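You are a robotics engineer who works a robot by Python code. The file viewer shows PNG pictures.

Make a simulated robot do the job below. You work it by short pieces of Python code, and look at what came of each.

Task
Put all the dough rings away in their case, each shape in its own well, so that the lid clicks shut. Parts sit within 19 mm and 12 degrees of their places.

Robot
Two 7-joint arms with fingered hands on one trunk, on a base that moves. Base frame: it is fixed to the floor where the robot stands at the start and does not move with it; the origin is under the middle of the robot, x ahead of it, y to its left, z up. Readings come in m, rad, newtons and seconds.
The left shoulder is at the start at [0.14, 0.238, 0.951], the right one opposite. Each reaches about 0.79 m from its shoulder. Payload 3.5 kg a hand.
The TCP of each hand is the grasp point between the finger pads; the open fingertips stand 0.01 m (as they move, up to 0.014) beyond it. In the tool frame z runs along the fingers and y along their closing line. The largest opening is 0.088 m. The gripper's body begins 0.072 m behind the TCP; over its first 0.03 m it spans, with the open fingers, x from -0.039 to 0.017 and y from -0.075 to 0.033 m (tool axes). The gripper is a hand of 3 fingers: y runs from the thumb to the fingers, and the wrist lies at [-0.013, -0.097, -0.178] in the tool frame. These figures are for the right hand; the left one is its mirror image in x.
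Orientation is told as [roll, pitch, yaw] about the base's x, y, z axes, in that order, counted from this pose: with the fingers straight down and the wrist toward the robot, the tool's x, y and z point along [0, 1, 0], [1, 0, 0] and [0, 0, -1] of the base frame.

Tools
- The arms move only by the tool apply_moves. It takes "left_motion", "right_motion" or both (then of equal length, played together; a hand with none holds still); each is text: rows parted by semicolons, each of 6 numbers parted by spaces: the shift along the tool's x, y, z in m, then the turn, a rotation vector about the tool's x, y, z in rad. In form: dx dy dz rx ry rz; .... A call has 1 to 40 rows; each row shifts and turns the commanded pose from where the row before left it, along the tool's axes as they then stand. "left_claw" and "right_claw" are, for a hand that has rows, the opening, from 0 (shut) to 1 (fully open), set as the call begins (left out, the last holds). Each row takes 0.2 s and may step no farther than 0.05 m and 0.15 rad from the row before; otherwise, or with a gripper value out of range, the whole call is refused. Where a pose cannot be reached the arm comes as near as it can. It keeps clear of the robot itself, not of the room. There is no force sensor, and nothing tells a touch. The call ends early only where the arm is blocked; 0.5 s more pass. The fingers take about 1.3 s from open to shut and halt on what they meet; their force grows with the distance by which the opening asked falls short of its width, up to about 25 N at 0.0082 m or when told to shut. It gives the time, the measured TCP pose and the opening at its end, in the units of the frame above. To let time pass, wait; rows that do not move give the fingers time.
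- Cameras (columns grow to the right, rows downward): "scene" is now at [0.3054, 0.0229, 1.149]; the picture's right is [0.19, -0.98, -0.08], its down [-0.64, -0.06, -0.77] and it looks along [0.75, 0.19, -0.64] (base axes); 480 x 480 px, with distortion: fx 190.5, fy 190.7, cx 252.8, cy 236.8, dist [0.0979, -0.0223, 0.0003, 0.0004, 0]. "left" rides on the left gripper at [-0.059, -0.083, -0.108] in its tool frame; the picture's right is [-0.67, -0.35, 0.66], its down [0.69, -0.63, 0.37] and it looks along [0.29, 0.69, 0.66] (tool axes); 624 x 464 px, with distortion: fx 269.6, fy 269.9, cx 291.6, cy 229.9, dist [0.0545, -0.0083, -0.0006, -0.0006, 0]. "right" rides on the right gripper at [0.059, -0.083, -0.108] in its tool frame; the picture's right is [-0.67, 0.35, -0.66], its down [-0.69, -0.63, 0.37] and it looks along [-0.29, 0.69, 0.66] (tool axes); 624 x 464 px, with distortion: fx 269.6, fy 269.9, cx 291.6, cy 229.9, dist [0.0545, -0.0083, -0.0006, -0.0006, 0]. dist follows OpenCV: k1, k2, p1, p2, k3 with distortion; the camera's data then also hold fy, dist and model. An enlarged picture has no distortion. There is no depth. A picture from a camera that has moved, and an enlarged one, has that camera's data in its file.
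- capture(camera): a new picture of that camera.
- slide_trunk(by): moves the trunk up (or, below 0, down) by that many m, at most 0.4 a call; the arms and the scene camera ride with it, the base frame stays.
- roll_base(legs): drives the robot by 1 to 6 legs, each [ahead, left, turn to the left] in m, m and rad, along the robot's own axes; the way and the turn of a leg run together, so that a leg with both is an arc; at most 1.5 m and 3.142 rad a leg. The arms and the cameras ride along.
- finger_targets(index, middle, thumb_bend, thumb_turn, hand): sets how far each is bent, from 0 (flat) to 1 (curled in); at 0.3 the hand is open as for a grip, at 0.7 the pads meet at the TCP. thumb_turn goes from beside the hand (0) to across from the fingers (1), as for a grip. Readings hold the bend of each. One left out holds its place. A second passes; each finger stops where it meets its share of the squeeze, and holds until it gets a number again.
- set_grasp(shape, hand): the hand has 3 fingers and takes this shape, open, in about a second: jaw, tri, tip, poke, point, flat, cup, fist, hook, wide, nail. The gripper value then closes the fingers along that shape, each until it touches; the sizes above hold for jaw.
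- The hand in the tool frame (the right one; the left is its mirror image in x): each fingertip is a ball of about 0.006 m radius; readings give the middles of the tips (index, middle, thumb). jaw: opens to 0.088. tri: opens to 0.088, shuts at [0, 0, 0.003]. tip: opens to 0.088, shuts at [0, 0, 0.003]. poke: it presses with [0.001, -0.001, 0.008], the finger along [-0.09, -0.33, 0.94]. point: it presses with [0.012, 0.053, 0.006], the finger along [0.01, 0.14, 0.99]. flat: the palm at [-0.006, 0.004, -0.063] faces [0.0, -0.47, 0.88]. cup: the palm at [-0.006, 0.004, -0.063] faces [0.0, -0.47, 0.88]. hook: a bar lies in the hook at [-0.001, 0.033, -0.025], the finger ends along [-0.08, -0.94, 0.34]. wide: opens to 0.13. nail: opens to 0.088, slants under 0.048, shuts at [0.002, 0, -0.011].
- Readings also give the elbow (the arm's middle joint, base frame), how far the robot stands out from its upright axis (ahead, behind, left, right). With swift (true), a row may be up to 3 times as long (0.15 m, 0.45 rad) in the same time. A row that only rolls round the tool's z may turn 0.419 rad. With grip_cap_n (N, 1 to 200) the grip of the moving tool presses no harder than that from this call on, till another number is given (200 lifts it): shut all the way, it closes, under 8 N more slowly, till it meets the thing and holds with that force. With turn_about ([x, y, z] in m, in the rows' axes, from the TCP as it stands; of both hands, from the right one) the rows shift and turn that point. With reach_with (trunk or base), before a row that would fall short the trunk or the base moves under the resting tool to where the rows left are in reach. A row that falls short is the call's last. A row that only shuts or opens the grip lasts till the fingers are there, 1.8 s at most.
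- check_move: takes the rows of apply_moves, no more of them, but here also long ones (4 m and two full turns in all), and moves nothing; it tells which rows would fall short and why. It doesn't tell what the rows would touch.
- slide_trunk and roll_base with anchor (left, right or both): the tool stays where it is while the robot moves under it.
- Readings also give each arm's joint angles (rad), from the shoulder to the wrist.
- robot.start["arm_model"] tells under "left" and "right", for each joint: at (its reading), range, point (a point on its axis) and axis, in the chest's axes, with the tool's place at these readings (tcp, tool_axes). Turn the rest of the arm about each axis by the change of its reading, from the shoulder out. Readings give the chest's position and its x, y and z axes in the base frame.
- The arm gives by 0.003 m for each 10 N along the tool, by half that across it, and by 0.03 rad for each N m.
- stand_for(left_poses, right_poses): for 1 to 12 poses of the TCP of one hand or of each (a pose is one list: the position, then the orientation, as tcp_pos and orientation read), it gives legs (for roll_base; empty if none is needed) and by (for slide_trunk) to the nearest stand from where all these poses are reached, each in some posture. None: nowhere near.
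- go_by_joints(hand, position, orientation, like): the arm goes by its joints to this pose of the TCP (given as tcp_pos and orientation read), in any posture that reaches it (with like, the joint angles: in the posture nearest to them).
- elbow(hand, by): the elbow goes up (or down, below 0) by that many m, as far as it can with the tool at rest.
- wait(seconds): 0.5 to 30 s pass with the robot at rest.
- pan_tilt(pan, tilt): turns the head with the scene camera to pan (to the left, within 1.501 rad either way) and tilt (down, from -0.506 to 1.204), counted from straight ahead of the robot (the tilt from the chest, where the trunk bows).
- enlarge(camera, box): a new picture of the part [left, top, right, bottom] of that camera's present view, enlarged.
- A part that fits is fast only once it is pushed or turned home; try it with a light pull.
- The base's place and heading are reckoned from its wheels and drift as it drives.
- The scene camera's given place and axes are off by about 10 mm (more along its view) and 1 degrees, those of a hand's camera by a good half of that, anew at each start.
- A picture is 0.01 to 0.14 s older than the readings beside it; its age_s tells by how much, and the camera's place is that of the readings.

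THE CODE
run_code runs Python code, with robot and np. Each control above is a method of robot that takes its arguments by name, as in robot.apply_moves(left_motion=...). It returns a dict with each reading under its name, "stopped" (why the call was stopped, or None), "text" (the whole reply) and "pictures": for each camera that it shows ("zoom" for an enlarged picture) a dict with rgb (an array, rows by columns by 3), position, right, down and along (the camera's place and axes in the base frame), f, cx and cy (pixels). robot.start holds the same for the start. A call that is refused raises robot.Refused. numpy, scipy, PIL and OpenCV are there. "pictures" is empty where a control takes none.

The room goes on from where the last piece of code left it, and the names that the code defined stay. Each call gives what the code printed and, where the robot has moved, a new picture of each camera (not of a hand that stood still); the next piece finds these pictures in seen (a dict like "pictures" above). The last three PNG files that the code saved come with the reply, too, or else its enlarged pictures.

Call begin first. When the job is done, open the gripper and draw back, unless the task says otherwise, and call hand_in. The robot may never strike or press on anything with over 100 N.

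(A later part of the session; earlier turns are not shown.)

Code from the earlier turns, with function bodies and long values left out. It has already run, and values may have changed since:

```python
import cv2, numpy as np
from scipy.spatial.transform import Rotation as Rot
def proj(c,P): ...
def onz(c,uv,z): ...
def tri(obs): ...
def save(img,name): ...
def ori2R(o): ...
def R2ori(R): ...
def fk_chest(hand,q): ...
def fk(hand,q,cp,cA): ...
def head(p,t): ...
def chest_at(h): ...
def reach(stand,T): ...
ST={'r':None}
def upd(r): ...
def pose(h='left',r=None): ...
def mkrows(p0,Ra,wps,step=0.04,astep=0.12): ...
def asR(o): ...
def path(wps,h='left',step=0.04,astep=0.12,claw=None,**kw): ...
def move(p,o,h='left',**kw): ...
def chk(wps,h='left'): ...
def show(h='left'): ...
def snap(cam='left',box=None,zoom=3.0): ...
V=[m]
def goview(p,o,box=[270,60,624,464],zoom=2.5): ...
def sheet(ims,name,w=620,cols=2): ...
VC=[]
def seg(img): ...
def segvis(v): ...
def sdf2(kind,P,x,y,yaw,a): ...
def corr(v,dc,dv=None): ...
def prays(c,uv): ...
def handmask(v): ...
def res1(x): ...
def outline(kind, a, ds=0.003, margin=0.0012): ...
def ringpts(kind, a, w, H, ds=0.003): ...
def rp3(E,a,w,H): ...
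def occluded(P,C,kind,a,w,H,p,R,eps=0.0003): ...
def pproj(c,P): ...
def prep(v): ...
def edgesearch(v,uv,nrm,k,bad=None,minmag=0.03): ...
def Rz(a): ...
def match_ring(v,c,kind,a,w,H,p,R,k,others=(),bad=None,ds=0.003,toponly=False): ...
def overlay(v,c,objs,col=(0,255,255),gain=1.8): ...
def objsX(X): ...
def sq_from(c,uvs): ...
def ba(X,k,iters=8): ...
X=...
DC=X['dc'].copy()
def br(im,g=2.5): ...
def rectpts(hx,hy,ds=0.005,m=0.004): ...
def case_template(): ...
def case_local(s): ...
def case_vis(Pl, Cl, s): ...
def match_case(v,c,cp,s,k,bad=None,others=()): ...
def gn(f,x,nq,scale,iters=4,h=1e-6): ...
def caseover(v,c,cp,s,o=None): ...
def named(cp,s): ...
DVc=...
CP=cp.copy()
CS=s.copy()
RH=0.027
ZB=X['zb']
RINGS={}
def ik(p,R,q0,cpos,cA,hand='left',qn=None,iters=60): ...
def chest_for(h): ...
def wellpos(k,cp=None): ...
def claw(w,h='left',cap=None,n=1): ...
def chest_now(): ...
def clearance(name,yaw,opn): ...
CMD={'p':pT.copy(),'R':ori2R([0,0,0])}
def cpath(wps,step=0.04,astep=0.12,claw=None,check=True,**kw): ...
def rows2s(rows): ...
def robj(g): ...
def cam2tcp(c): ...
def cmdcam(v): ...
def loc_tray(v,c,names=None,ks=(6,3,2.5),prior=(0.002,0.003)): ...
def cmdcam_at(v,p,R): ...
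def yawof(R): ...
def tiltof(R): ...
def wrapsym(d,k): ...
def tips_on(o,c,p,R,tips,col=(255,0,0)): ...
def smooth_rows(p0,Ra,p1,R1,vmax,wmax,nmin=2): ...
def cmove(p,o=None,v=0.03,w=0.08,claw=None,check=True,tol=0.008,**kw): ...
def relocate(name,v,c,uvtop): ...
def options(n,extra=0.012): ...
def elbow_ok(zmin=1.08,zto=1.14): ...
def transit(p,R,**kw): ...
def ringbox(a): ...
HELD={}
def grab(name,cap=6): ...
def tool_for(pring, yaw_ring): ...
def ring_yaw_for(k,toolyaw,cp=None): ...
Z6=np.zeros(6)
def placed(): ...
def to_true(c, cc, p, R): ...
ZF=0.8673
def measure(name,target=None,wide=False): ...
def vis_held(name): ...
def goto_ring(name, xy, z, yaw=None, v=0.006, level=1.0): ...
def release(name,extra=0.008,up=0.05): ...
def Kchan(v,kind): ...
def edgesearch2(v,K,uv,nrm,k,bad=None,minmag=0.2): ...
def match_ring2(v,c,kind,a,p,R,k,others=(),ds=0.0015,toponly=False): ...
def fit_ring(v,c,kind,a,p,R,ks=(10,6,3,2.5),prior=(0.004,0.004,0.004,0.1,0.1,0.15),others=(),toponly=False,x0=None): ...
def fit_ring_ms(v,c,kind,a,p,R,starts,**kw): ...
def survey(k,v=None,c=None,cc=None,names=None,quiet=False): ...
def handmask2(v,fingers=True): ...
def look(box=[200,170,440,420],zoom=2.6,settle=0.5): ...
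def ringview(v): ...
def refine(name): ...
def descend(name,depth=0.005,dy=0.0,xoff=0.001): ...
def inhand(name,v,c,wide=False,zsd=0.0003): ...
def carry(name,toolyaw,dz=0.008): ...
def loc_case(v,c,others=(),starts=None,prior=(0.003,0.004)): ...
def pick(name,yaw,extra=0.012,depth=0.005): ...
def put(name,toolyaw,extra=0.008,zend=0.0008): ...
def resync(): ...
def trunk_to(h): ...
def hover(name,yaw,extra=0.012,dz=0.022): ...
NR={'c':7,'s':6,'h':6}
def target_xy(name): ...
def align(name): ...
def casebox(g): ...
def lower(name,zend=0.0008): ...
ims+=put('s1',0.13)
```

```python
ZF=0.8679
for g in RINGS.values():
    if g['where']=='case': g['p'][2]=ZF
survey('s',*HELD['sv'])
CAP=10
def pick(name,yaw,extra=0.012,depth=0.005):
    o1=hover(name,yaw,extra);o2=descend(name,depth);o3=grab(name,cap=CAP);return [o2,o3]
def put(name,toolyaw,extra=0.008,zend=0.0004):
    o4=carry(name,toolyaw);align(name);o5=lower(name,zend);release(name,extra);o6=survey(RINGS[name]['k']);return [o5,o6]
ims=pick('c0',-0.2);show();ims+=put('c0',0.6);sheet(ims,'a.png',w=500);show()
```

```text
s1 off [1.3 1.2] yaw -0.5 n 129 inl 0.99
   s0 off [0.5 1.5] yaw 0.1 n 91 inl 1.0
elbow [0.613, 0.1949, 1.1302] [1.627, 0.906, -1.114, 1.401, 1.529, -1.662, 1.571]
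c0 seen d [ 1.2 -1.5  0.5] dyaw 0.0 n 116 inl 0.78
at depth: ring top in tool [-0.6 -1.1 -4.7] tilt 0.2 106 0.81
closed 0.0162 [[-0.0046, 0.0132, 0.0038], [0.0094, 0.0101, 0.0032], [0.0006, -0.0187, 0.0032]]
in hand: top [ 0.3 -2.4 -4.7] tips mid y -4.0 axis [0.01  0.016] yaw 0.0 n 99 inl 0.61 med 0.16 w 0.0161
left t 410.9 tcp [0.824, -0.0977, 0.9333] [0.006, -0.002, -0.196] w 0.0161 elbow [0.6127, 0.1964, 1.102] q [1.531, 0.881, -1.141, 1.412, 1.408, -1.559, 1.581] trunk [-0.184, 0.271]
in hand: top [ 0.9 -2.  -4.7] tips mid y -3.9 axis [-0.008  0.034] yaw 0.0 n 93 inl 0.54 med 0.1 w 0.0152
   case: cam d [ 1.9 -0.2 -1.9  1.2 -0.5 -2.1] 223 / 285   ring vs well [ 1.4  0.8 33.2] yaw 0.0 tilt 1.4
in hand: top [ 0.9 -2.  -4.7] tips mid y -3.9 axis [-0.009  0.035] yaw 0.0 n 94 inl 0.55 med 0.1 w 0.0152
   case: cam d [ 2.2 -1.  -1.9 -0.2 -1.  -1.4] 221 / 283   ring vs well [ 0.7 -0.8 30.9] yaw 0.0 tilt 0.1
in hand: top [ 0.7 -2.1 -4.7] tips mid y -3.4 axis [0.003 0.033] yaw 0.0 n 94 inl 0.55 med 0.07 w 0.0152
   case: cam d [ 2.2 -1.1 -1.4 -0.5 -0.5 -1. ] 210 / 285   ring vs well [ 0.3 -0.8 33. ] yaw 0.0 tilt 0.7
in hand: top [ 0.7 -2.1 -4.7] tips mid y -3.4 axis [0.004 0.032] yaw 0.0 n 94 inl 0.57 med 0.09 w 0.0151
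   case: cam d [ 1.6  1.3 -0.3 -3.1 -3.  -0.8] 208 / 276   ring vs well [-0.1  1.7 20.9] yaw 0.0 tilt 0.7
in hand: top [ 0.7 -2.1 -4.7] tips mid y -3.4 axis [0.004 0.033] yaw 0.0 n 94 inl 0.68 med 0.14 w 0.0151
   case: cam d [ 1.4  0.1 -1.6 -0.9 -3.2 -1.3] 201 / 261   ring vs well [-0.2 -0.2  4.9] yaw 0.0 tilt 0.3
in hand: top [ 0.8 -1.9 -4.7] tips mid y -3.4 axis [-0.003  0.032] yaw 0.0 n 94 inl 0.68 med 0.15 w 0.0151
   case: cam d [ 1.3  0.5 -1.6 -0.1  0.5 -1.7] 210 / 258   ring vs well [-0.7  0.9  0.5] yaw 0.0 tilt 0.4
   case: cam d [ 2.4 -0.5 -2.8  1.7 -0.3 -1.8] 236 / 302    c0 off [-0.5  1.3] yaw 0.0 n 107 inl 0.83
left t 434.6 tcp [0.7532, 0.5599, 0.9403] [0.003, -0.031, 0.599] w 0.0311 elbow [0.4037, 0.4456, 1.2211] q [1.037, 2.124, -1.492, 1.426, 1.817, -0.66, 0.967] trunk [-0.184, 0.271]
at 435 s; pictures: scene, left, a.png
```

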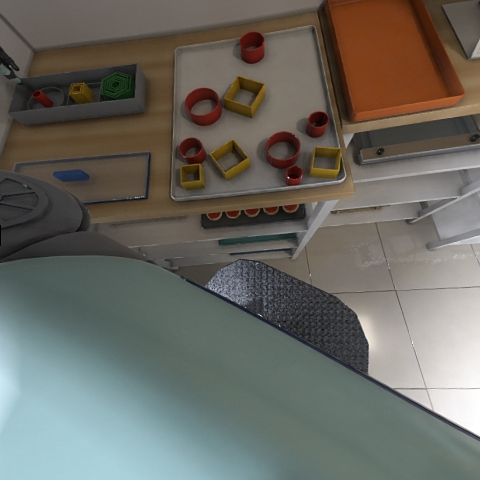

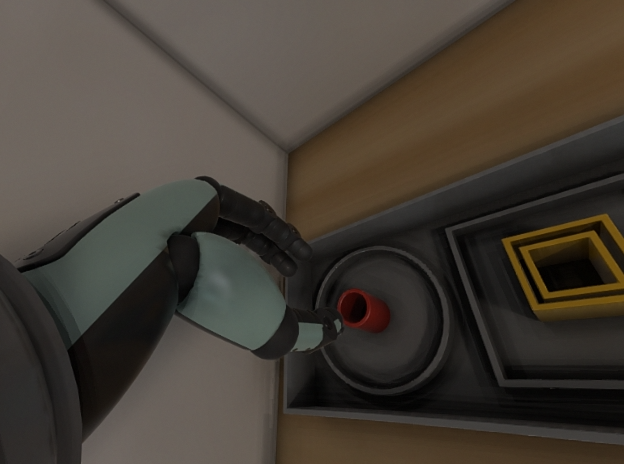

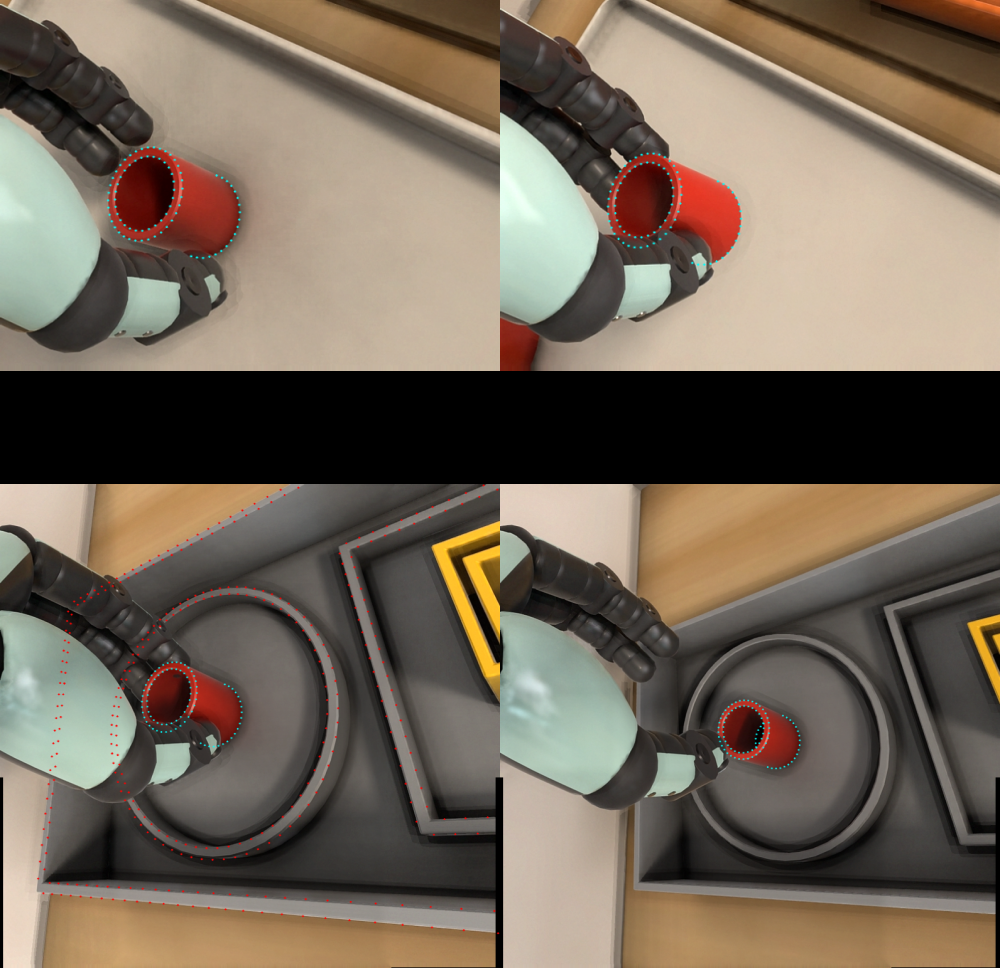

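```python
v,c,cc=HELD['sv'];o1=caseover(v,cc,CP,CS)
NV=[(v,cc)];v,c,cc,pp,RR=HELD['view'];NV.append((v,cc))
cmove([0.755,0.55,0.99],(0,0.1,0.2),v=0.02);v,c=look([200,60,624,464],2.5);cc,_=loc_case(v,c);NV.append((v,cc))
cmove([0.76,0.50,0.99],(0,0.1,0.8),v=0.02);v,c=look([200,60,624,464],2.5);cc,_=loc_case(v,c);NV.append((v,cc))
VV=[(v,corr(v,DC,DVc[i])) for i,v in enumerate(VC)]+NV;D2=np.zeros((len(VV),6));cp,s=CP.copy(),CS.copy()
for k in (8,6,4,3,2.5):
    M=[match_case(v,corr(c,Z6,D2[i]),cp,s,k,v['hm'],placed() if i>=len(VC) else ()) for i,(v,c) in enumerate(VV)];nq=sum(len(m[0]) for m in M)
    def f(x):
        Pl,_=case_local(x[3:16]);P=Pl@Rz(x[2]).T+[x[0],x[1],0];DV=x[16:].reshape(-1,6)
        return np.r_[np.concatenate([((pproj(corr(c,Z6,DV[i]),P[M[i][0]])-M[i][1])*M[i][2]).sum(1) for i,(v,c) in enumerate(VV)]),(DV/.001).ravel()*3,(x[3:16]-CS)*10,(x[[6]]-CS[3])*1e5]
    x,r_,A=gn(f,np.r_[cp,s,D2.ravel()],nq,0.25*k,3);cp,s,D2=x[:3],x[3:16],x[16:].reshape(-1,6)
print(nq,np.median(np.abs(r_[:nq])),(np.abs(r_[:nq])<1).mean());print(cp-CP,((s-CS)*1000).round(2));print(D2[6:]*1000)
v,c=VV[6];sheet([o1[200:,:],caseover(v,corr(c,Z6,D2[6]),cp,s)[200:,:]],'a.png',w=800,cols=1)
```

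```text
case: cam d [ 0.4 -1.5 -0.9  1.7 -0.8 -1.8] 440 / 528    case: cam d [ 0.8 -1.  -1.3  5.5  1.3 -4.7] 436 / 488 5044 0.15523070957279458 0.9557890563045203
[ 0. -0. -0.] [ 0.    0.02 -0.04  0.   -0.02 -0.01 -0.   -0.48  0.01  0.   -0.39 -0.03  0.  ]
[[ 0.1409  0.0532 -0.276  -0.2085  0.0624  0.1804]
 [ 0.0005 -0.0109  0.0263 -0.026   0.1218 -0.0105]
 [-0.0098 -0.0265 -0.0209 -0.0352 -0.0964 -0.0052]
 [ 0.0208  0.0109 -0.0691 -0.1214  0.0596  0.1462]]
at 440 s; pictures: scene, left, a.png
```

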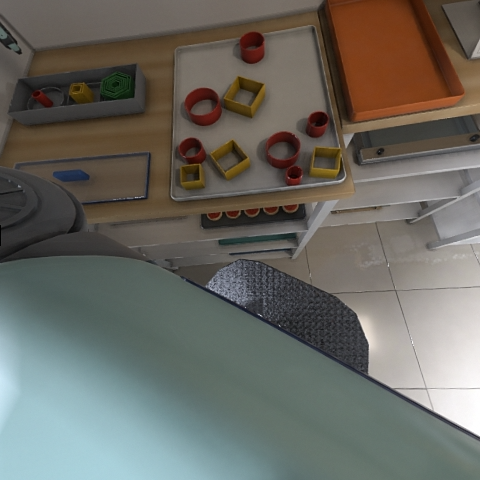

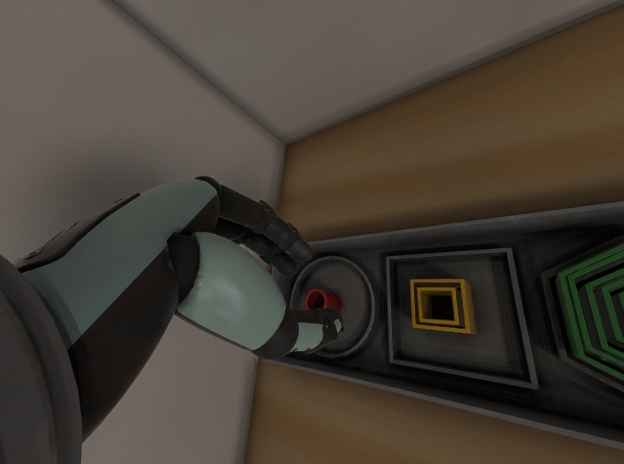

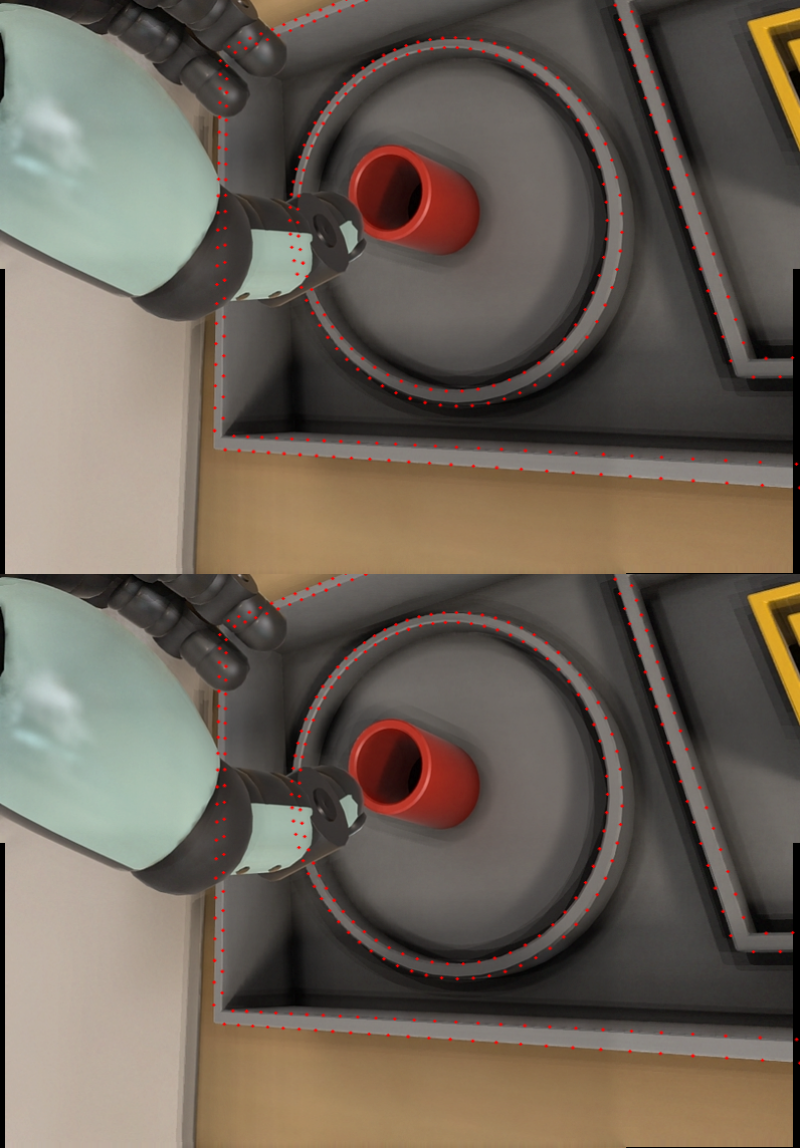

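```python
CP,CS=cp.copy(),s.copy()
v,c=VV[6];survey('c',v,c,corr(c,Z6,D2[6]))
cmove([0.72,0.2,1.0],(0,0,0));trunk_to(0.26);show()
for n in ('c1','c2','c3','s2','s3','s4','c5'): print(n,options(n))
for n,yaw in (('c1',-0.6),('c2',-0.5),('c3',-1.0),('s3',-0.153),('s4',-0.93),('s2',0.13)):
    p=RINGS[n]['p'];print(n,chk([((p[0],p[1],0.99),(0,0,yaw)),((p[0],p[1],0.885),(0,0,yaw))]).split('\n')[0])
print(chk([((0.752,0.558,0.99),(0,0,0.6)),((0.752,0.558,0.885),(0,0,0.6))]).split('\n')[0])
```

```text
c0 off [-0.5  1.7] yaw 0.0 n 107 inl 0.84
trunk [-0.324, 0.131] [0.1212, 0.0045, 1.2488] tool moved [-0.0012  0.0004 -0.0011] [0.504, 0.263, 0.596, 0.552]
left t 447.8 tcp [0.718, 0.201, 0.9988] [0.002, 0.001, -0.004] w 0.0311 elbow [0.4647, 0.4282, 1.2893] q [0.997, 1.616, -1.274, 2.009, 1.148, -1.105, 1.698] trunk [-0.324, 0.131]
c1 [(-1.2, -1), (-1.0, -1), (-0.8, 2), (-0.6, 6), (-0.4, 4), (-0.2, 0), (-0.0, -1), (0.2, -1), (0.4, 0), (0.6, -1), (0.8, 0)]
c2 [(-1.2, 22), (-1.0, 20), (-0.8, 20), (-0.6, 23), (-0.4, 27), (-0.2, 27), (-0.0, 28), (0.2, 30), (0.4, 34), (0.6, 38), (0.8, 43)]
c3 [(-1.2, 16), (-1.0, 19), (-0.8, 12), (-0.6, 7), (-0.4, 3), (-0.2, 0), (-0.0, -1), (0.2, 0), (0.4, 0), (0.6, 3), (0.8, 8)]
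s2 [(-1.441, 19), (0.13, 0)]
s3 [(-0.153, 31)]
s4 [(-0.93, 20), (0.641, 24)]
c5 [(-1.2, 12), (-1.0, 17), (-0.8, 20), (-0.6, 20), (-0.4, 22), (-0.2, 13), (-0.0, 4), (0.2, 0), (0.4, 0), (0.6, 5), (0.8, 13)]
c1 every row is in reach
c2 every row is in reach
c3 every row is in reach
s3 every row is in reach
s4 every row is in reach
s2 left hand would fall short: row 3, 4 (row 3: joint 4 at its end (1 is at the shoulder); short by 0.052 m and 0.035 rad; another posture of the arm reaches the last pose; with reach_with the robot looks for a place from which the rows are in reach)
every row is in reach
at 448 s; pictures: scene, right, left
```

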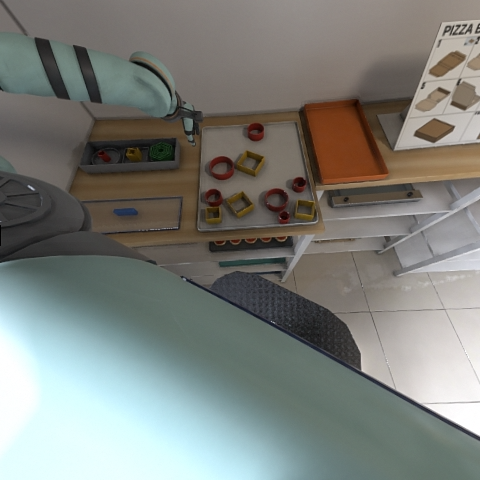

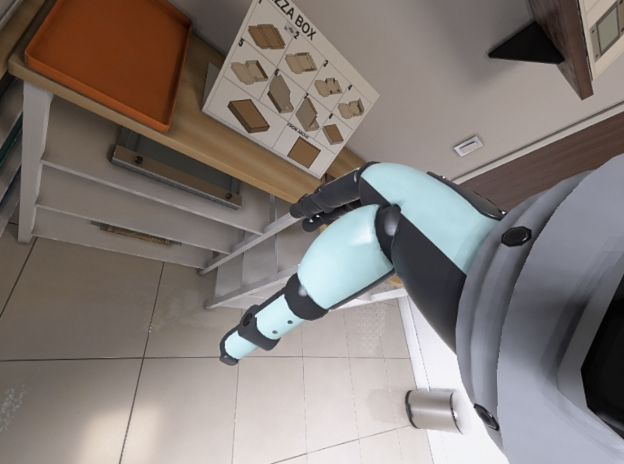

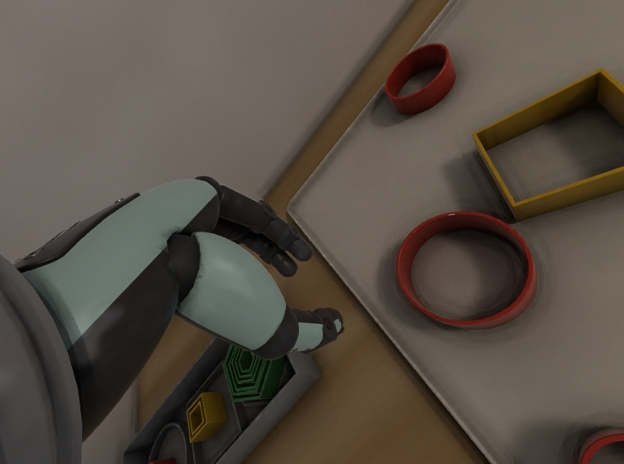

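```python
o=hover('c1',-0.6,0.010);show()
v,c=look([240,150,624,464],2.0)
o=br(v['rgb'],1.8);g=RINGS['c1']
for z,col in ((ZB,(255,0,0)),(ZB+0.012,(0,255,0))):
    tips_on(o,c,np.r_[CMD['p'][:2],z+0.002],CMD['R'],ST['r']['left_fingertips'],col)
save(o,'a.png')
print(onz(corr(V[3],X['dc'],X['DV'][3]),[(500,985),(700,750),(840,570)],0.878))
```

```text
elbow [0.5611, 0.2516, 1.1991] [1.194, 0.892, -1.337, 2.307, 1.159, -1.744, 2.07]
c1 seen d [ 0.2  0.9 -0.1] dyaw 0.0 n 157 inl 0.65
left t 454.5 tcp [0.5244, -0.0763, 0.9148] [0.003, -0.003, -0.597] w 0.0419 elbow [0.545, 0.2582, 1.1561] q [1.042, 0.824, -1.429, 2.185, 0.892, -1.621, 2.021] trunk [-0.324, 0.131]
[[ 0.4885  0.0981  0.878 ]
 [ 0.4957 -0.0244  0.878 ]
 [ 0.5029 -0.1049  0.878 ]]
at 455 s; pictures: scene, left, a.png
```

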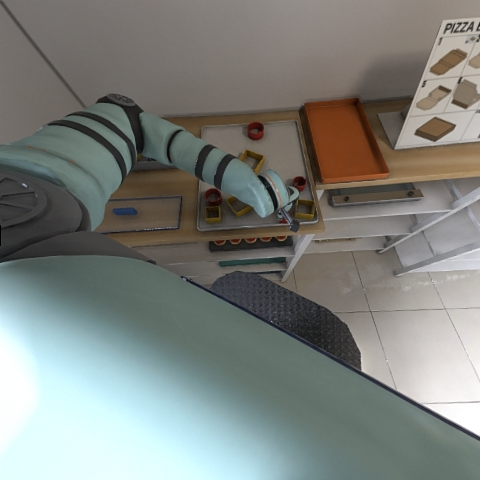

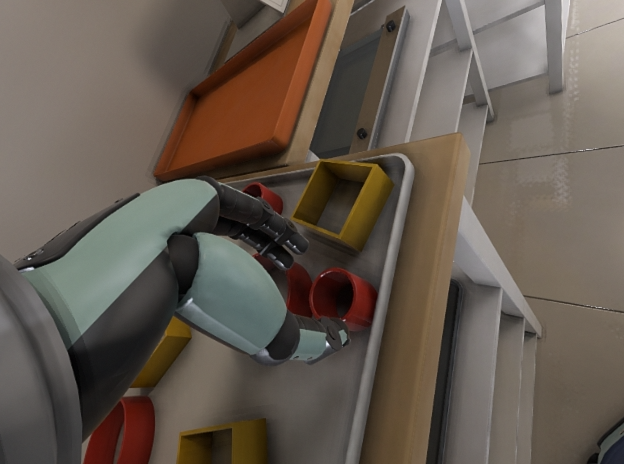

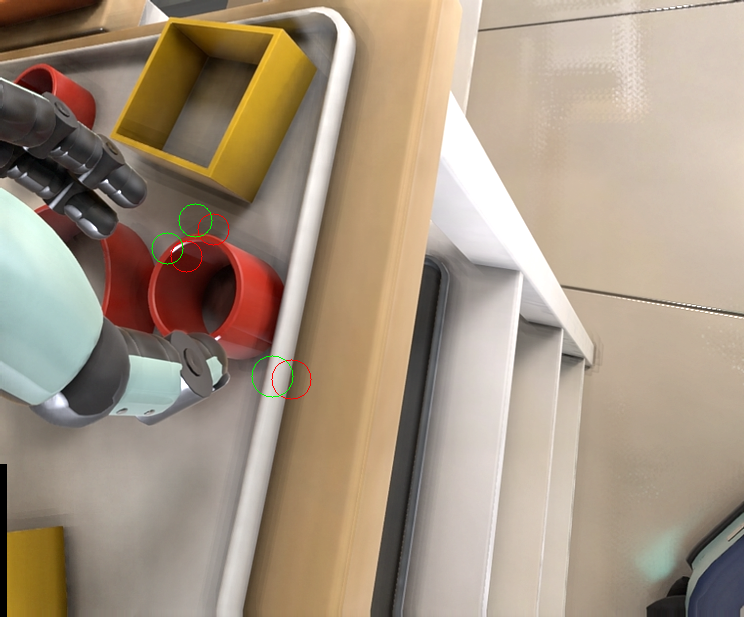

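```python
c3=corr(V[3],X['dc'],X['DV'][3])
im=V[3]['rgb'].astype(float).mean(2)
P3=[]
for y in (620,700,780,860,940):
    x0=int(840-(y-570)*340/415);seg_=im[y,x0-25:x0+35];print(y,x0-25,seg_[::2].round(0))
for z in (0.872,0.876,0.880,0.884,0.888):
    P=onz(c,[(338,70),(302,240),(232,590)],z);print(z,P[:,:2].round(4).tolist())
save(br(V[3]['rgb'][540:987,450:853],1.8),'a.png')
```

```text
620 774 [60. 88. 89. 58. 63. 62. 63. 62. 62. 67. 67. 66. 70. 69. 74. 74. 75. 76. 76. 77. 77. 77. 77. 77. 78. 78. 77. 76. 76. 77.]
700 708 [ 78.  96. 112. 120. 124.  92.  50.  57.  57.  59.  59.  60.  62.  65.  64.  68.  68.  74.  74.  74.  75.  75.  76.  76.  76.  76.  76.  75.  76.
  76.]
780 642 [ 58.  63.  66.  79.  97. 112. 120. 124. 112.  49.  57.  58.  58.  61.  61.  61.  65.  65.  69.  69.  73.  74.  74.  75.  76.  75.  76.  76.  76.
  76.]
860 577 [ 39.  43.  45.  52.  56.  61.  83.  99. 111. 118. 124.  90.  46.  53.  54.  57.  58.  58.  61.  63.  63.  68.  68.  71.  71.  72.  72.  73.  73.
  73.]
940 511 [ 38.  36.  37.  39.  40.  43.  48.  53.  57.  76.  92. 106. 115. 118. 109.  41.  48.  50.  52.  53.  53.  56.  59.  59.  63.  63.  66.  66.  66.
  66.]
0.872 [[0.513, -0.1569], [0.5073, -0.0989], [0.4968, -0.0034]]
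0.876 [[0.5108, -0.1548], [0.5053, -0.0983], [0.4951, -0.0053]]
0.88 [[0.5086, -0.1528], [0.5032, -0.0977], [0.4933, -0.0072]]
0.884 [[0.5064, -0.1507], [0.5012, -0.0971], [0.4915, -0.009]]
0.888 [[0.5043, -0.1486], [0.4992, -0.0965], [0.4898, -0.0109]]
at 455 s; pictures: a.png
```

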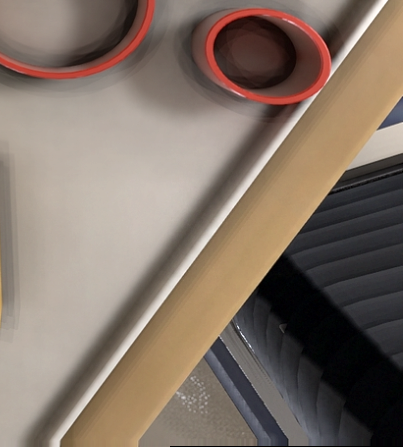

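```python
for z in (0.872,0.876,0.880,0.884,0.888):
    P=onz(c,[(338,70),(302,240),(232,590)],z);Q=onz(c3,[(711,700),(651,780),(592,860)],z)
    print(z,np.polyval(np.polyfit(P[:,1],P[:,0],1),-0.03).round(4),np.polyval(np.polyfit(Q[:,1],Q[:,0],1),-0.03).round(4))
```

```text
0.872 0.4997 0.5005
0.876 0.4978 0.5015
0.88 0.4958 0.5025
0.884 0.4939 0.5034
0.888 0.4919 0.5044
at 455 s; pictures: none, as the robot has not moved
```

```python
ims=[descend('c1',0.004),grab('c1',CAP)];show();ims+=put('c1',0.6);sheet(ims,'a.png',w=500);show()
```

```text
at depth: ring top in tool [-0.3 -1.  -3.9] tilt 0.3 146 0.61
closed 0.0255 [[-0.0044, 0.0205, 0.0035], [0.0098, 0.0189, 0.003], [-0.0002, -0.0207, 0.0028]]
in hand: top [-1.   0.3 -3.8] tips mid y -1.0 axis [-0.03   0.012] yaw 0.0 n 138 inl 0.54 med 0.17 w 0.0257
left t 461.9 tcp [0.525, -0.0756, 0.9352] [0.003, -0.005, -0.597] w 0.0257 elbow [0.5504, 0.2547, 1.1669] q [1.084, 0.846, -1.417, 2.222, 0.953, -1.648, 2.035] trunk [-0.324, 0.131]
in hand: top [-1.2 -0.1 -3.8] tips mid y -1.5 axis [ 0.004 -0.   ] yaw 0.0 n 144 inl 0.59 med 0.1 w 0.0256
   case: cam d [ 1.5 -1.7  0.7 -2.9 -1.6  3. ] 260 / 290   ring vs well [ 2.1 -2.9 35.5] yaw 0.0 tilt 2.3
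in hand: top [-1.2 -0.1 -3.8] tips mid y -1.5 axis [0.004 0.   ] yaw 0.0 n 144 inl 0.6 med 0.17 w 0.0256
   case: cam d [ 2.1 -0.4  0.6 -3.4 -3.3  3.9] 248 / 281   ring vs well [ 1.   1.3 30.9] yaw 0.0 tilt 0.1
in hand: top [-1.2 -0.  -3.8] tips mid y -1.5 axis [0.004 0.001] yaw 0.0 n 144 inl 0.6 med 0.15 w 0.0256
   case: cam d [ 1.5  0.6 -0.3 -3.5 -3.6  4.4] 245 / 278   ring vs well [-0.6  2.  31.6] yaw 0.0 tilt 0.0
in hand: top [-1.2 -0.1 -3.8] tips mid y -1.5 axis [0.004 0.   ] yaw 0.0 n 144 inl 0.6 med 0.14 w 0.0256
   case: cam d [ 1.4  0.1  1.  -3.8 -3.7  4.5] 246 / 279   ring vs well [-0.4  0.6 32.3] yaw 0.0 tilt 0.0
in hand: top [-1.2 -0.1 -3.8] tips mid y -1.5 axis [0.003 0.002] yaw 0.0 n 144 inl 0.52 med 0.19 w 0.0256
   case: cam d [ 1.7  0.2  0.1 -4.3 -4.1  4.4] 233 / 270   ring vs well [-0.   0.8 19.1] yaw 0.0 tilt 0.1
in hand: top [-1.2 -0.  -3.8] tips mid y -1.5 axis [0.004 0.003] yaw 0.0 n 144 inl 0.59 med 0.14 w 0.0256
   case: cam d [ 1.7 -0.9 -0.2 -5.4 -4.5  3.6] 237 / 265   ring vs well [-0.1 -0.4  5.5] yaw 0.0 tilt 0.1
in hand: top [-1.2 -0.  -3.8] tips mid y -1.5 axis [0.004 0.001] yaw 0.0 n 144 inl 0.7 med 0.14 w 0.0256
   case: cam d [ 1.9 -0.9 -0.1 -0.7 -2.8  2.4] 240 / 260   ring vs well [-0.1  0.9  0.8] yaw 0.0 tilt 0.2
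   case: cam d [ 1.6 -1.2 -0.3  0.  -2.2  2.8] 281 / 310    c1 off [0.1 1.6] yaw 0.0 n 120 inl 0.85
   c0 off [-0.5  1.9] yaw 0.0 n 88 inl 0.86
left t 487.7 tcp [0.7501, 0.5594, 0.9421] [0.008, -0.006, 0.602] w 0.0403 elbow [0.4278, 0.4552, 1.2783] q [0.607, 1.71, -1.33, 1.183, 1.524, -0.515, 1.183] trunk [-0.322, 0.132]
at 488 s; pictures: scene, left, a.png
```

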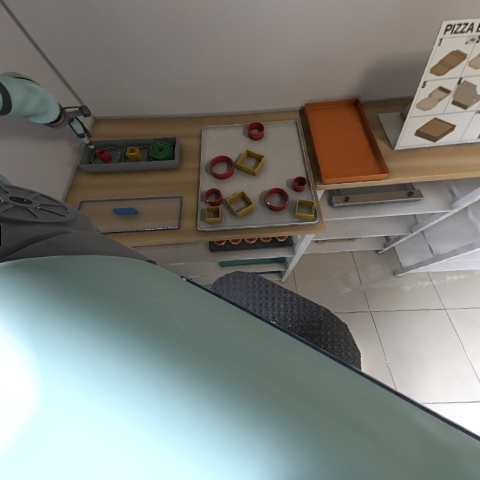

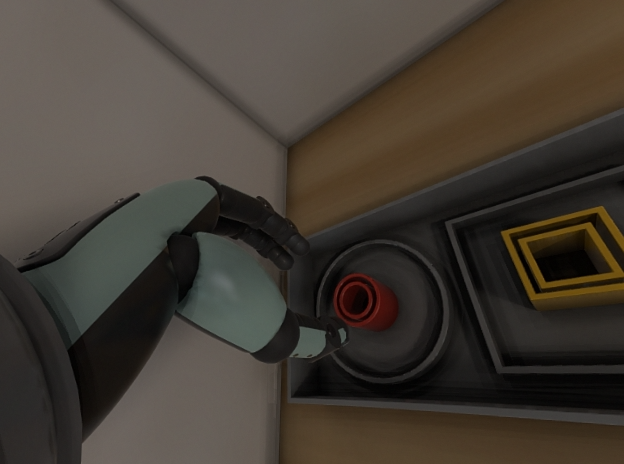

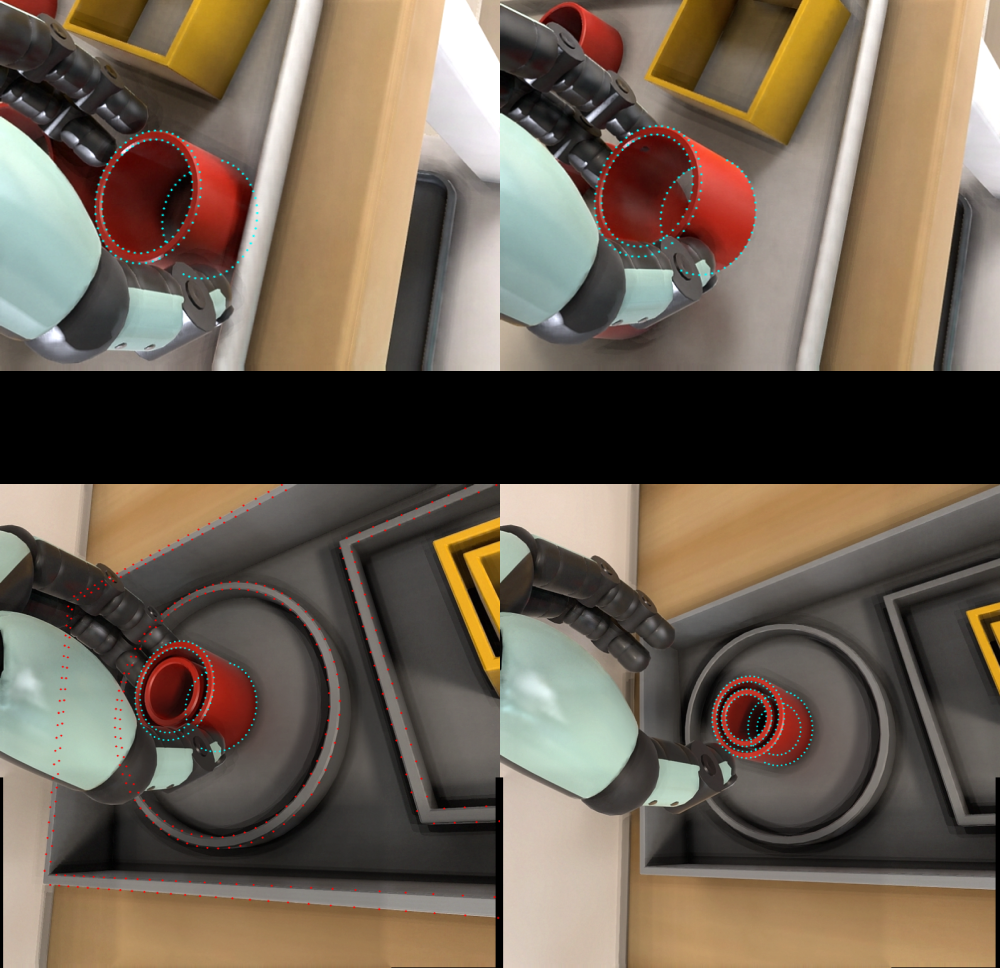

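```python
import io,contextlib
def quiet(fn,*a,**k):
    b=io.StringIO()
    try:
        with contextlib.redirect_stdout(b): return fn(*a,**k)
    except Exception:
        print(b.getvalue());b=None;raise
    finally:
        if b is not None:
            L=b.getvalue().split('\n');n=0
            for l in L:
                if l.startswith('in hand'):
                    n+=1
                    if n>1: continue
                if 'ring vs well' in l: l='  '+l[l.index('ring vs'):]
                if l.strip(): print(l)
ims=quiet(pick,'c2',-0.5);show();ims+=quiet(put,'c2',0.6);sheet(ims[1::2],'a.png',w=500);show()
```

```text
elbow [0.567, 0.2171, 1.1934] [1.216, 0.77, -1.216, 1.768, 1.171, -1.503, 1.693]
c2 seen d [-2.6  0.6 -0.9] dyaw 0.0 n 206 inl 0.83
at depth: ring top in tool [ 0.7  0.3 -4.9] tilt 0.2 177 0.79
closed 0.0355 [[-0.0048, 0.0229, 0.002], [0.0083, 0.0221, 0.0025], [0.0004, -0.0268, 0.0024]]
in hand: top [ 0.7 -1.3 -4.9] tips mid y -2.0 axis [-0.001  0.004] yaw 0.0 n 166 inl 0.73 med 0.13 w 0.035
left t 507.3 tcp [0.6537, -0.125, 0.9332] [0.001, -0.003, -0.491] w 0.035 elbow [0.5508, 0.2144, 1.163] q [1.127, 0.721, -1.274, 1.703, 1.016, -1.396, 1.688] trunk [-0.322, 0.132]
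in hand: top [ 0.4 -1.3 -4.9] tips mid y -2.0 axis [0.001 0.006] yaw 0.0 n 167 inl 0.68 med 0.15 w 0.0349
  ring vs well [ 0.5 -0.9 34.9] yaw 0.0 tilt 0.4
  ring vs well [ 1.   0.5 31.1] yaw 0.0 tilt 0.1
  ring vs well [ 1.1  0.7 32.5] yaw 0.0 tilt 0.0
  ring vs well [ 0.2  0.4 31.1] yaw 0.0 tilt 0.1
  ring vs well [-0.   1.3 21.1] yaw 0.0 tilt 0.1
  ring vs well [0.7 0.3 5. ] yaw 0.0 tilt 0.6
  ring vs well [-0.4  1.7  1.7] yaw 0.0 tilt 0.1
   case: cam d [ 0.8  0.5  0.1  0.3 -1.3  0.6] 287 / 314    c2 off [-0.  2.] yaw 0.0 n 146 inl 0.84
   c1 off [0.  1.6] yaw 0.0 n 124 inl 0.86
   c0 off [-0.5  1.8] yaw 0.0 n 88 inl 0.86
left t 533.4 tcp [0.7504, 0.5603, 0.9412] [-0.002, -0.013, 0.599] w 0.0518 elbow [0.427, 0.4562, 1.2754] q [0.627, 1.716, -1.36, 1.18, 1.536, -0.492, 1.171] trunk [-0.322, 0.132]
at 533 s; pictures: scene, left, a.png
```

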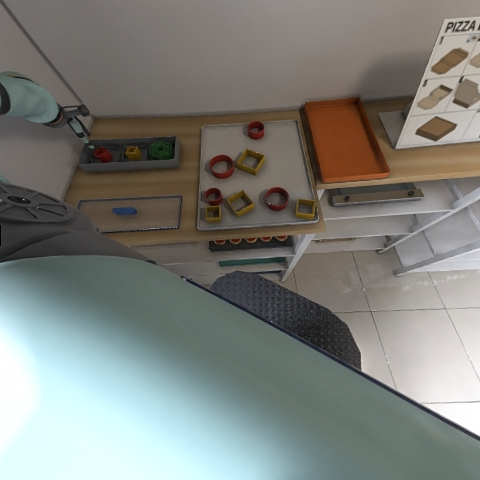

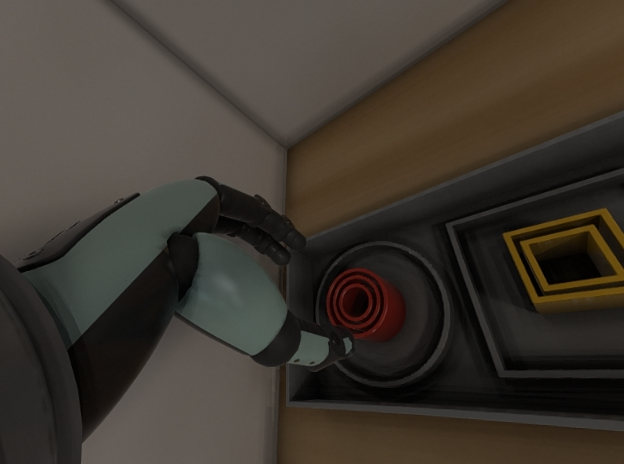

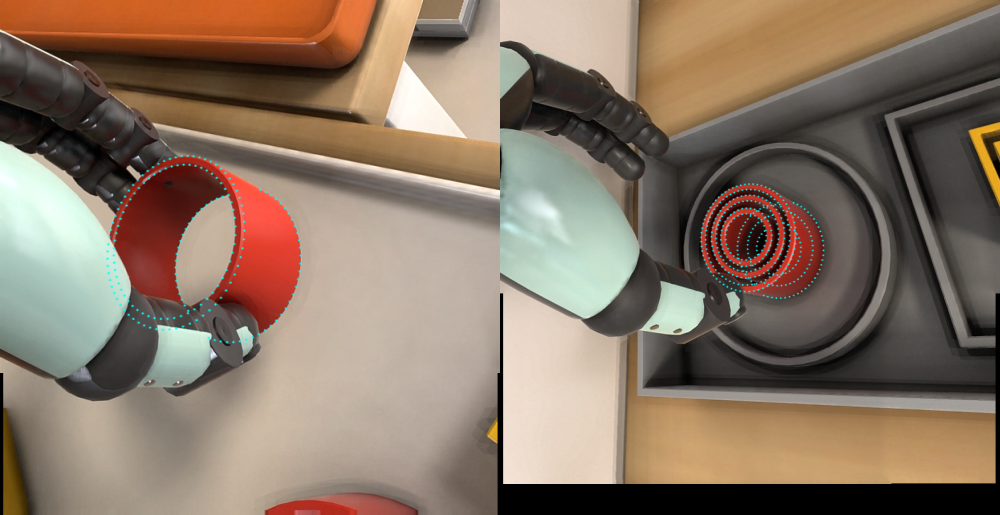

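```python
def target_xy(name,lim=0.0009):
    g=RINGS[name];w=wellpos(g['k'])[:2];inn=g['k']+str(g['i']-1)
    if g['i']==0: return w
    p=RINGS[inn]['p'][:2];d=w-p;n=np.linalg.norm(d)
    return p+d*min(1,lim/max(n,1e-9))
def lower(name,zend=0.0008):
    g=RINGS[name];xy=target_xy(name);last=g['i']==NR[g['k']]-1;w=wellpos(g['k'])[:2]
    for z in ((RH-0.006,0.013,0.006,zend) if last else (RH-0.007,0.006,zend)):
        if z<zend: continue
        if z<0.02: xy=target_xy(name,0.0025 if last else 0.0018)
        hp,hR=HELD['p'].copy(),HELD['R'].copy();cur=HELD['true'][0][:2]
        goto_ring(name,cur+0.5*(xy-cur),ZF+z,v=0.004,level=0.4);measure(name)
        if last and z==0.013:
            for it in range(3):
                cur=HELD['true'][0][:2]
                if np.linalg.norm(cur-w)<0.0015: break
                goto_ring(name,cur+0.6*(w-cur),ZF+z+0.001*(it%2==0),v=0.004,level=0.4);measure(name)
        sl=np.linalg.norm(HELD['p']-hp)
        if sl>0.003 or tiltof(HELD['true'][1])>4: save(vis_held(name),'bad.png');raise RuntimeError('ring shifted in the hand %.4f %.1f'%(sl,tiltof(HELD['true'][1])))
    return vis_held(name)
ims=quiet(pick,'c3',-0.95);show();ims+=quiet(put,'c3',0.6);sheet(ims[1::2],'a.png',w=500);show()
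```

```text
elbow [0.4187, 0.4562, 1.3076] [0.696, 1.808, -1.084, 2.283, 1.312, -0.517, 0.552]
c3 seen d [-3.7  0.2 -1. ] dyaw 0.0 n 262 inl 0.84
at depth: ring top in tool [ 0.4  1.2 -4.8] tilt 0.2 215 0.88
closed 0.0471 [[-0.0061, 0.0279, 0.0031], [0.0105, 0.0289, 0.0032], [-0.0001, -0.032, 0.0036]]
in hand: top [ 0.9 -0.8 -5. ] tips mid y -2.1 axis [-0.004  0.006] yaw 0.0 n 198 inl 0.68 med 0.14 w 0.0462
left t 552.2 tcp [0.5925, 0.154, 0.9324] [0.002, -0.004, -0.942] w 0.0462 elbow [0.4365, 0.4507, 1.2718] q [0.635, 1.679, -1.173, 2.211, 0.986, -0.466, 0.724] trunk [-0.322, 0.132]
in hand: top [ 0.7 -1.1 -4.9] tips mid y -1.7 axis [-0.006  0.001] yaw 0.0 n 193 inl 0.72 med 0.12 w 0.0472
  ring vs well [ 1.4 -0.7 34.4] yaw 0.0 tilt 0.3
  ring vs well [ 0.8  0.2 31.3] yaw 0.0 tilt 0.1
  ring vs well [-0.6  1.1 32. ] yaw 0.0 tilt 0.3
  ring vs well [ 0.4  1.  20.4] yaw 0.0 tilt 0.1
  ring vs well [0.3 0.3 5.6] yaw 0.0 tilt 0.2
  ring vs well [0.3 0.2 1.2] yaw 0.0 tilt 0.1
   case: cam d [ 1.8 -0.4  0.2 -3.2 -2.8  4.1] 287 / 317    c3 off [0.4 0.7] yaw 0.0 n 175 inl 0.89
   c2 off [-0.  2.] yaw 0.0 n 149 inl 0.91
   c1 off [0.  1.6] yaw 0.0 n 130 inl 0.86
   c0 off [-0.5  1.8] yaw 0.0 n 88 inl 0.88
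left t 575.4 tcp [0.7528, 0.559, 0.9407] [-0.01, -0.005, 0.606] w 0.063 elbow [0.427, 0.458, 1.2769] q [0.579, 1.691, -1.302, 1.157, 1.545, -0.503, 1.157] trunk [-0.322, 0.132]
at 575 s; pictures: scene, left, a.png
```

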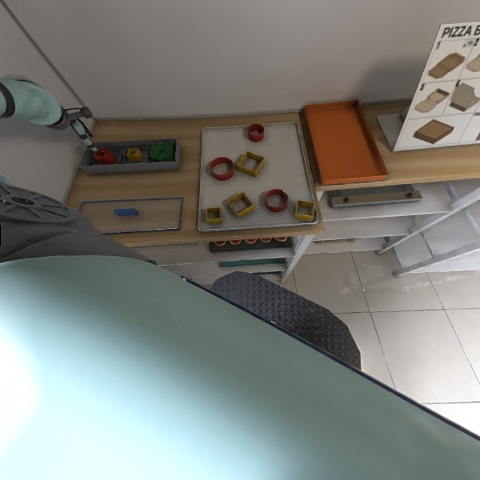

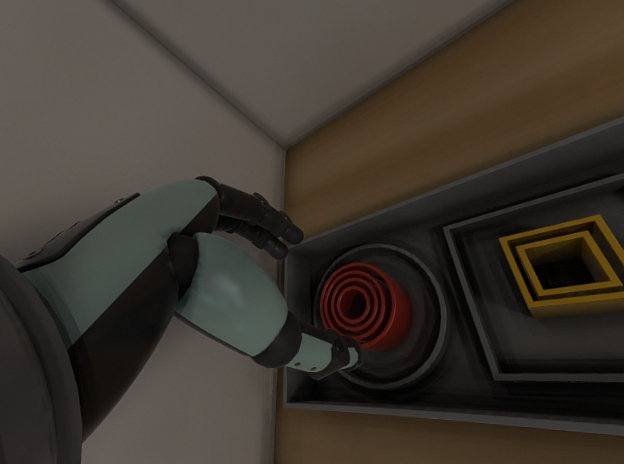

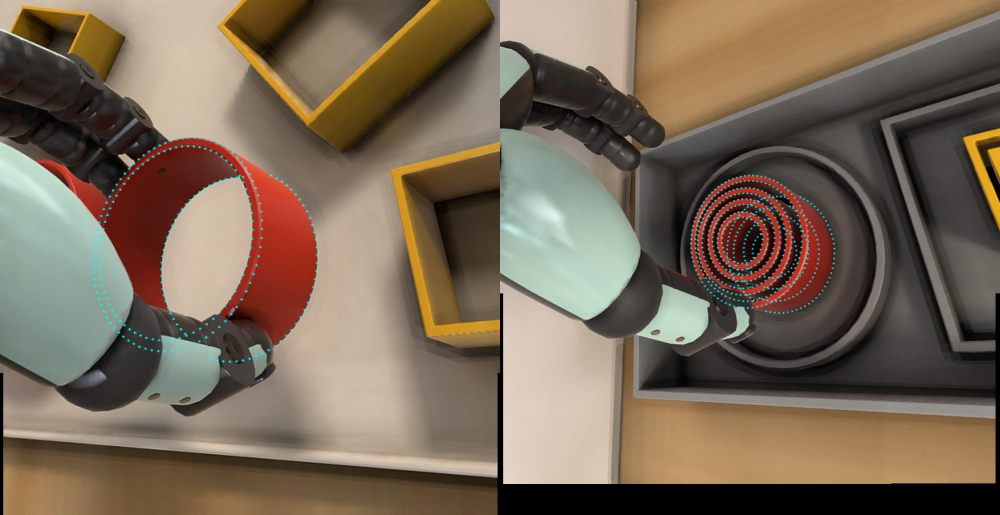

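```python
transit([0.68,0.25],ori2R([0,0,0.13]));trunk_to(0.32);show()
for n,yaw in (('s2',0.13),('s3',-0.153),('s4',-0.93),('s4',0.641)):
    p=RINGS[n]['p'];print(n,chk([((p[0],p[1],0.99),(0,0,yaw)),((p[0],p[1],0.885),(0,0,yaw))]).split('\n')[0])
print(chk([((0.765,0.458,0.99),(0,0,0.13)),((0.765,0.458,0.885),(0,0,0.13))]).split('\n')[0])
```

```text
trunk [-0.384, 0.07] [0.1107, 0.009, 1.3109] tool moved [0.     0.0013 0.0001] [0.452, 0.263, 0.602, 0.551]
left t 583.2 tcp [0.6803, 0.2514, 0.9908] [-0.003, -0.005, 0.136] w 0.063 elbow [0.4407, 0.4452, 1.3246] q [0.688, 1.599, -1.222, 2.025, 0.871, -1.072, 1.96] trunk [-0.384, 0.07]
s2 every row is in reach
s3 every row is in reach
s4 every row is in reach
s4 every row is in reach
every row is in reach
at 583 s; pictures: scene, right, left
```

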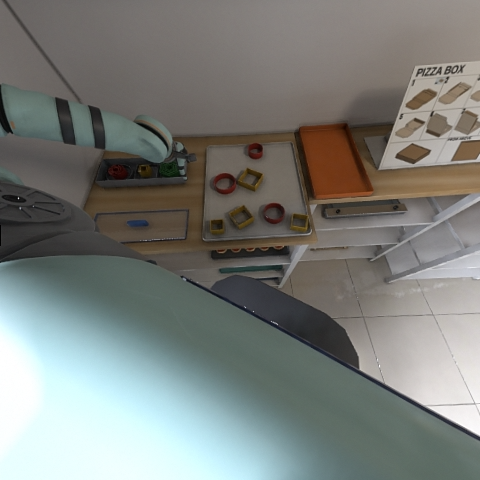

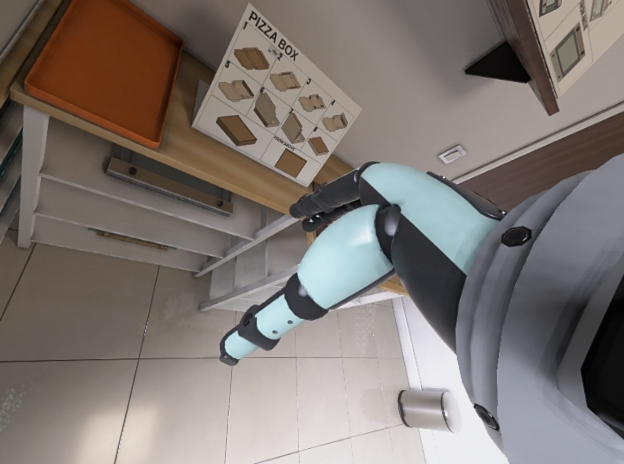

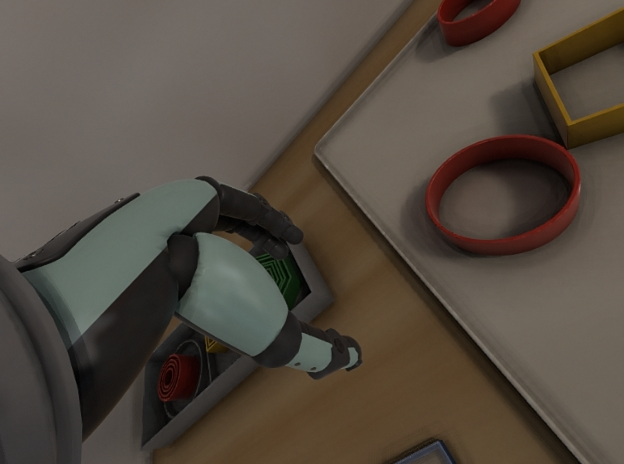

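```python
ims=quiet(pick,'s2',RINGS['s2']['yaw'],depth=0.0045);show();ims+=quiet(put,'s2',0.13);sheet(ims[1::2],'a.png',w=500);show()
```

```text
elbow [0.452, 0.4226, 1.2411] [0.545, 1.332, -1.145, 2.519, 0.955, -1.927, 2.562]
s2 seen d [-0.7  0.3 -0. ] dyaw 0.3 n 245 inl 0.99
at depth: ring top in tool [ 1.7 -1.  -4.9] tilt 0.4 202 1.0
closed 0.0366 [[-0.0054, 0.0231, 0.0031], [0.0085, 0.0237, 0.0046], [-0.0003, -0.0279, 0.0031]]
in hand: top [ 1.8 -2.  -4.9] tips mid y -2.3 axis [0.002 0.007] yaw 0.3 n 197 inl 0.79 med 0.14 w 0.0365
left t 596.0 tcp [0.5291, 0.1469, 0.9324] [-0.005, 0.0, 0.135] w 0.0365 elbow [0.4437, 0.4171, 1.2072] q [0.447, 1.227, -1.197, 2.365, 0.747, -1.824, 2.515] trunk [-0.384, 0.07]
in hand: top [ 1.5 -2.4 -5. ] tips mid y -3.6 axis [-0.004 -0.003] yaw 1.0 n 197 inl 0.8 med 0.17 w 0.0371
  ring vs well [ 2.2 -1.5 34.2] yaw 0.7 tilt 0.6
  ring vs well [ 0.5  0.1 31. ] yaw -2.4 tilt 0.7
  ring vs well [-0.4  1.  20.9] yaw 1.5 tilt 0.8
  ring vs well [-0.2 -0.1  4.7] yaw 1.7 tilt 1.0
  ring vs well [-0.1  0.5  0.7] yaw -0.8 tilt 0.2
   case: cam d [ 0.1 -0.9 -0.9 -3.3 -0.6 -0.5] 356 / 362    s2 off [0.4 0.8] yaw -0.9 n 169 inl 0.99
   s1 off [1.3 1.3] yaw -0.5 n 133 inl 1.0
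   s0 off [0.5 1.6] yaw 0.1 n 99 inl 1.0
left t 616.0 tcp [0.7662, 0.4559, 0.9406] [-0.014, -0.009, 0.1] w 0.0543 elbow [0.4345, 0.4467, 1.2938] q [0.55, 1.513, -1.267, 1.155, 1.651, -0.286, 0.536] trunk [-0.384, 0.07]
at 616 s; pictures: scene, left, a.png
```

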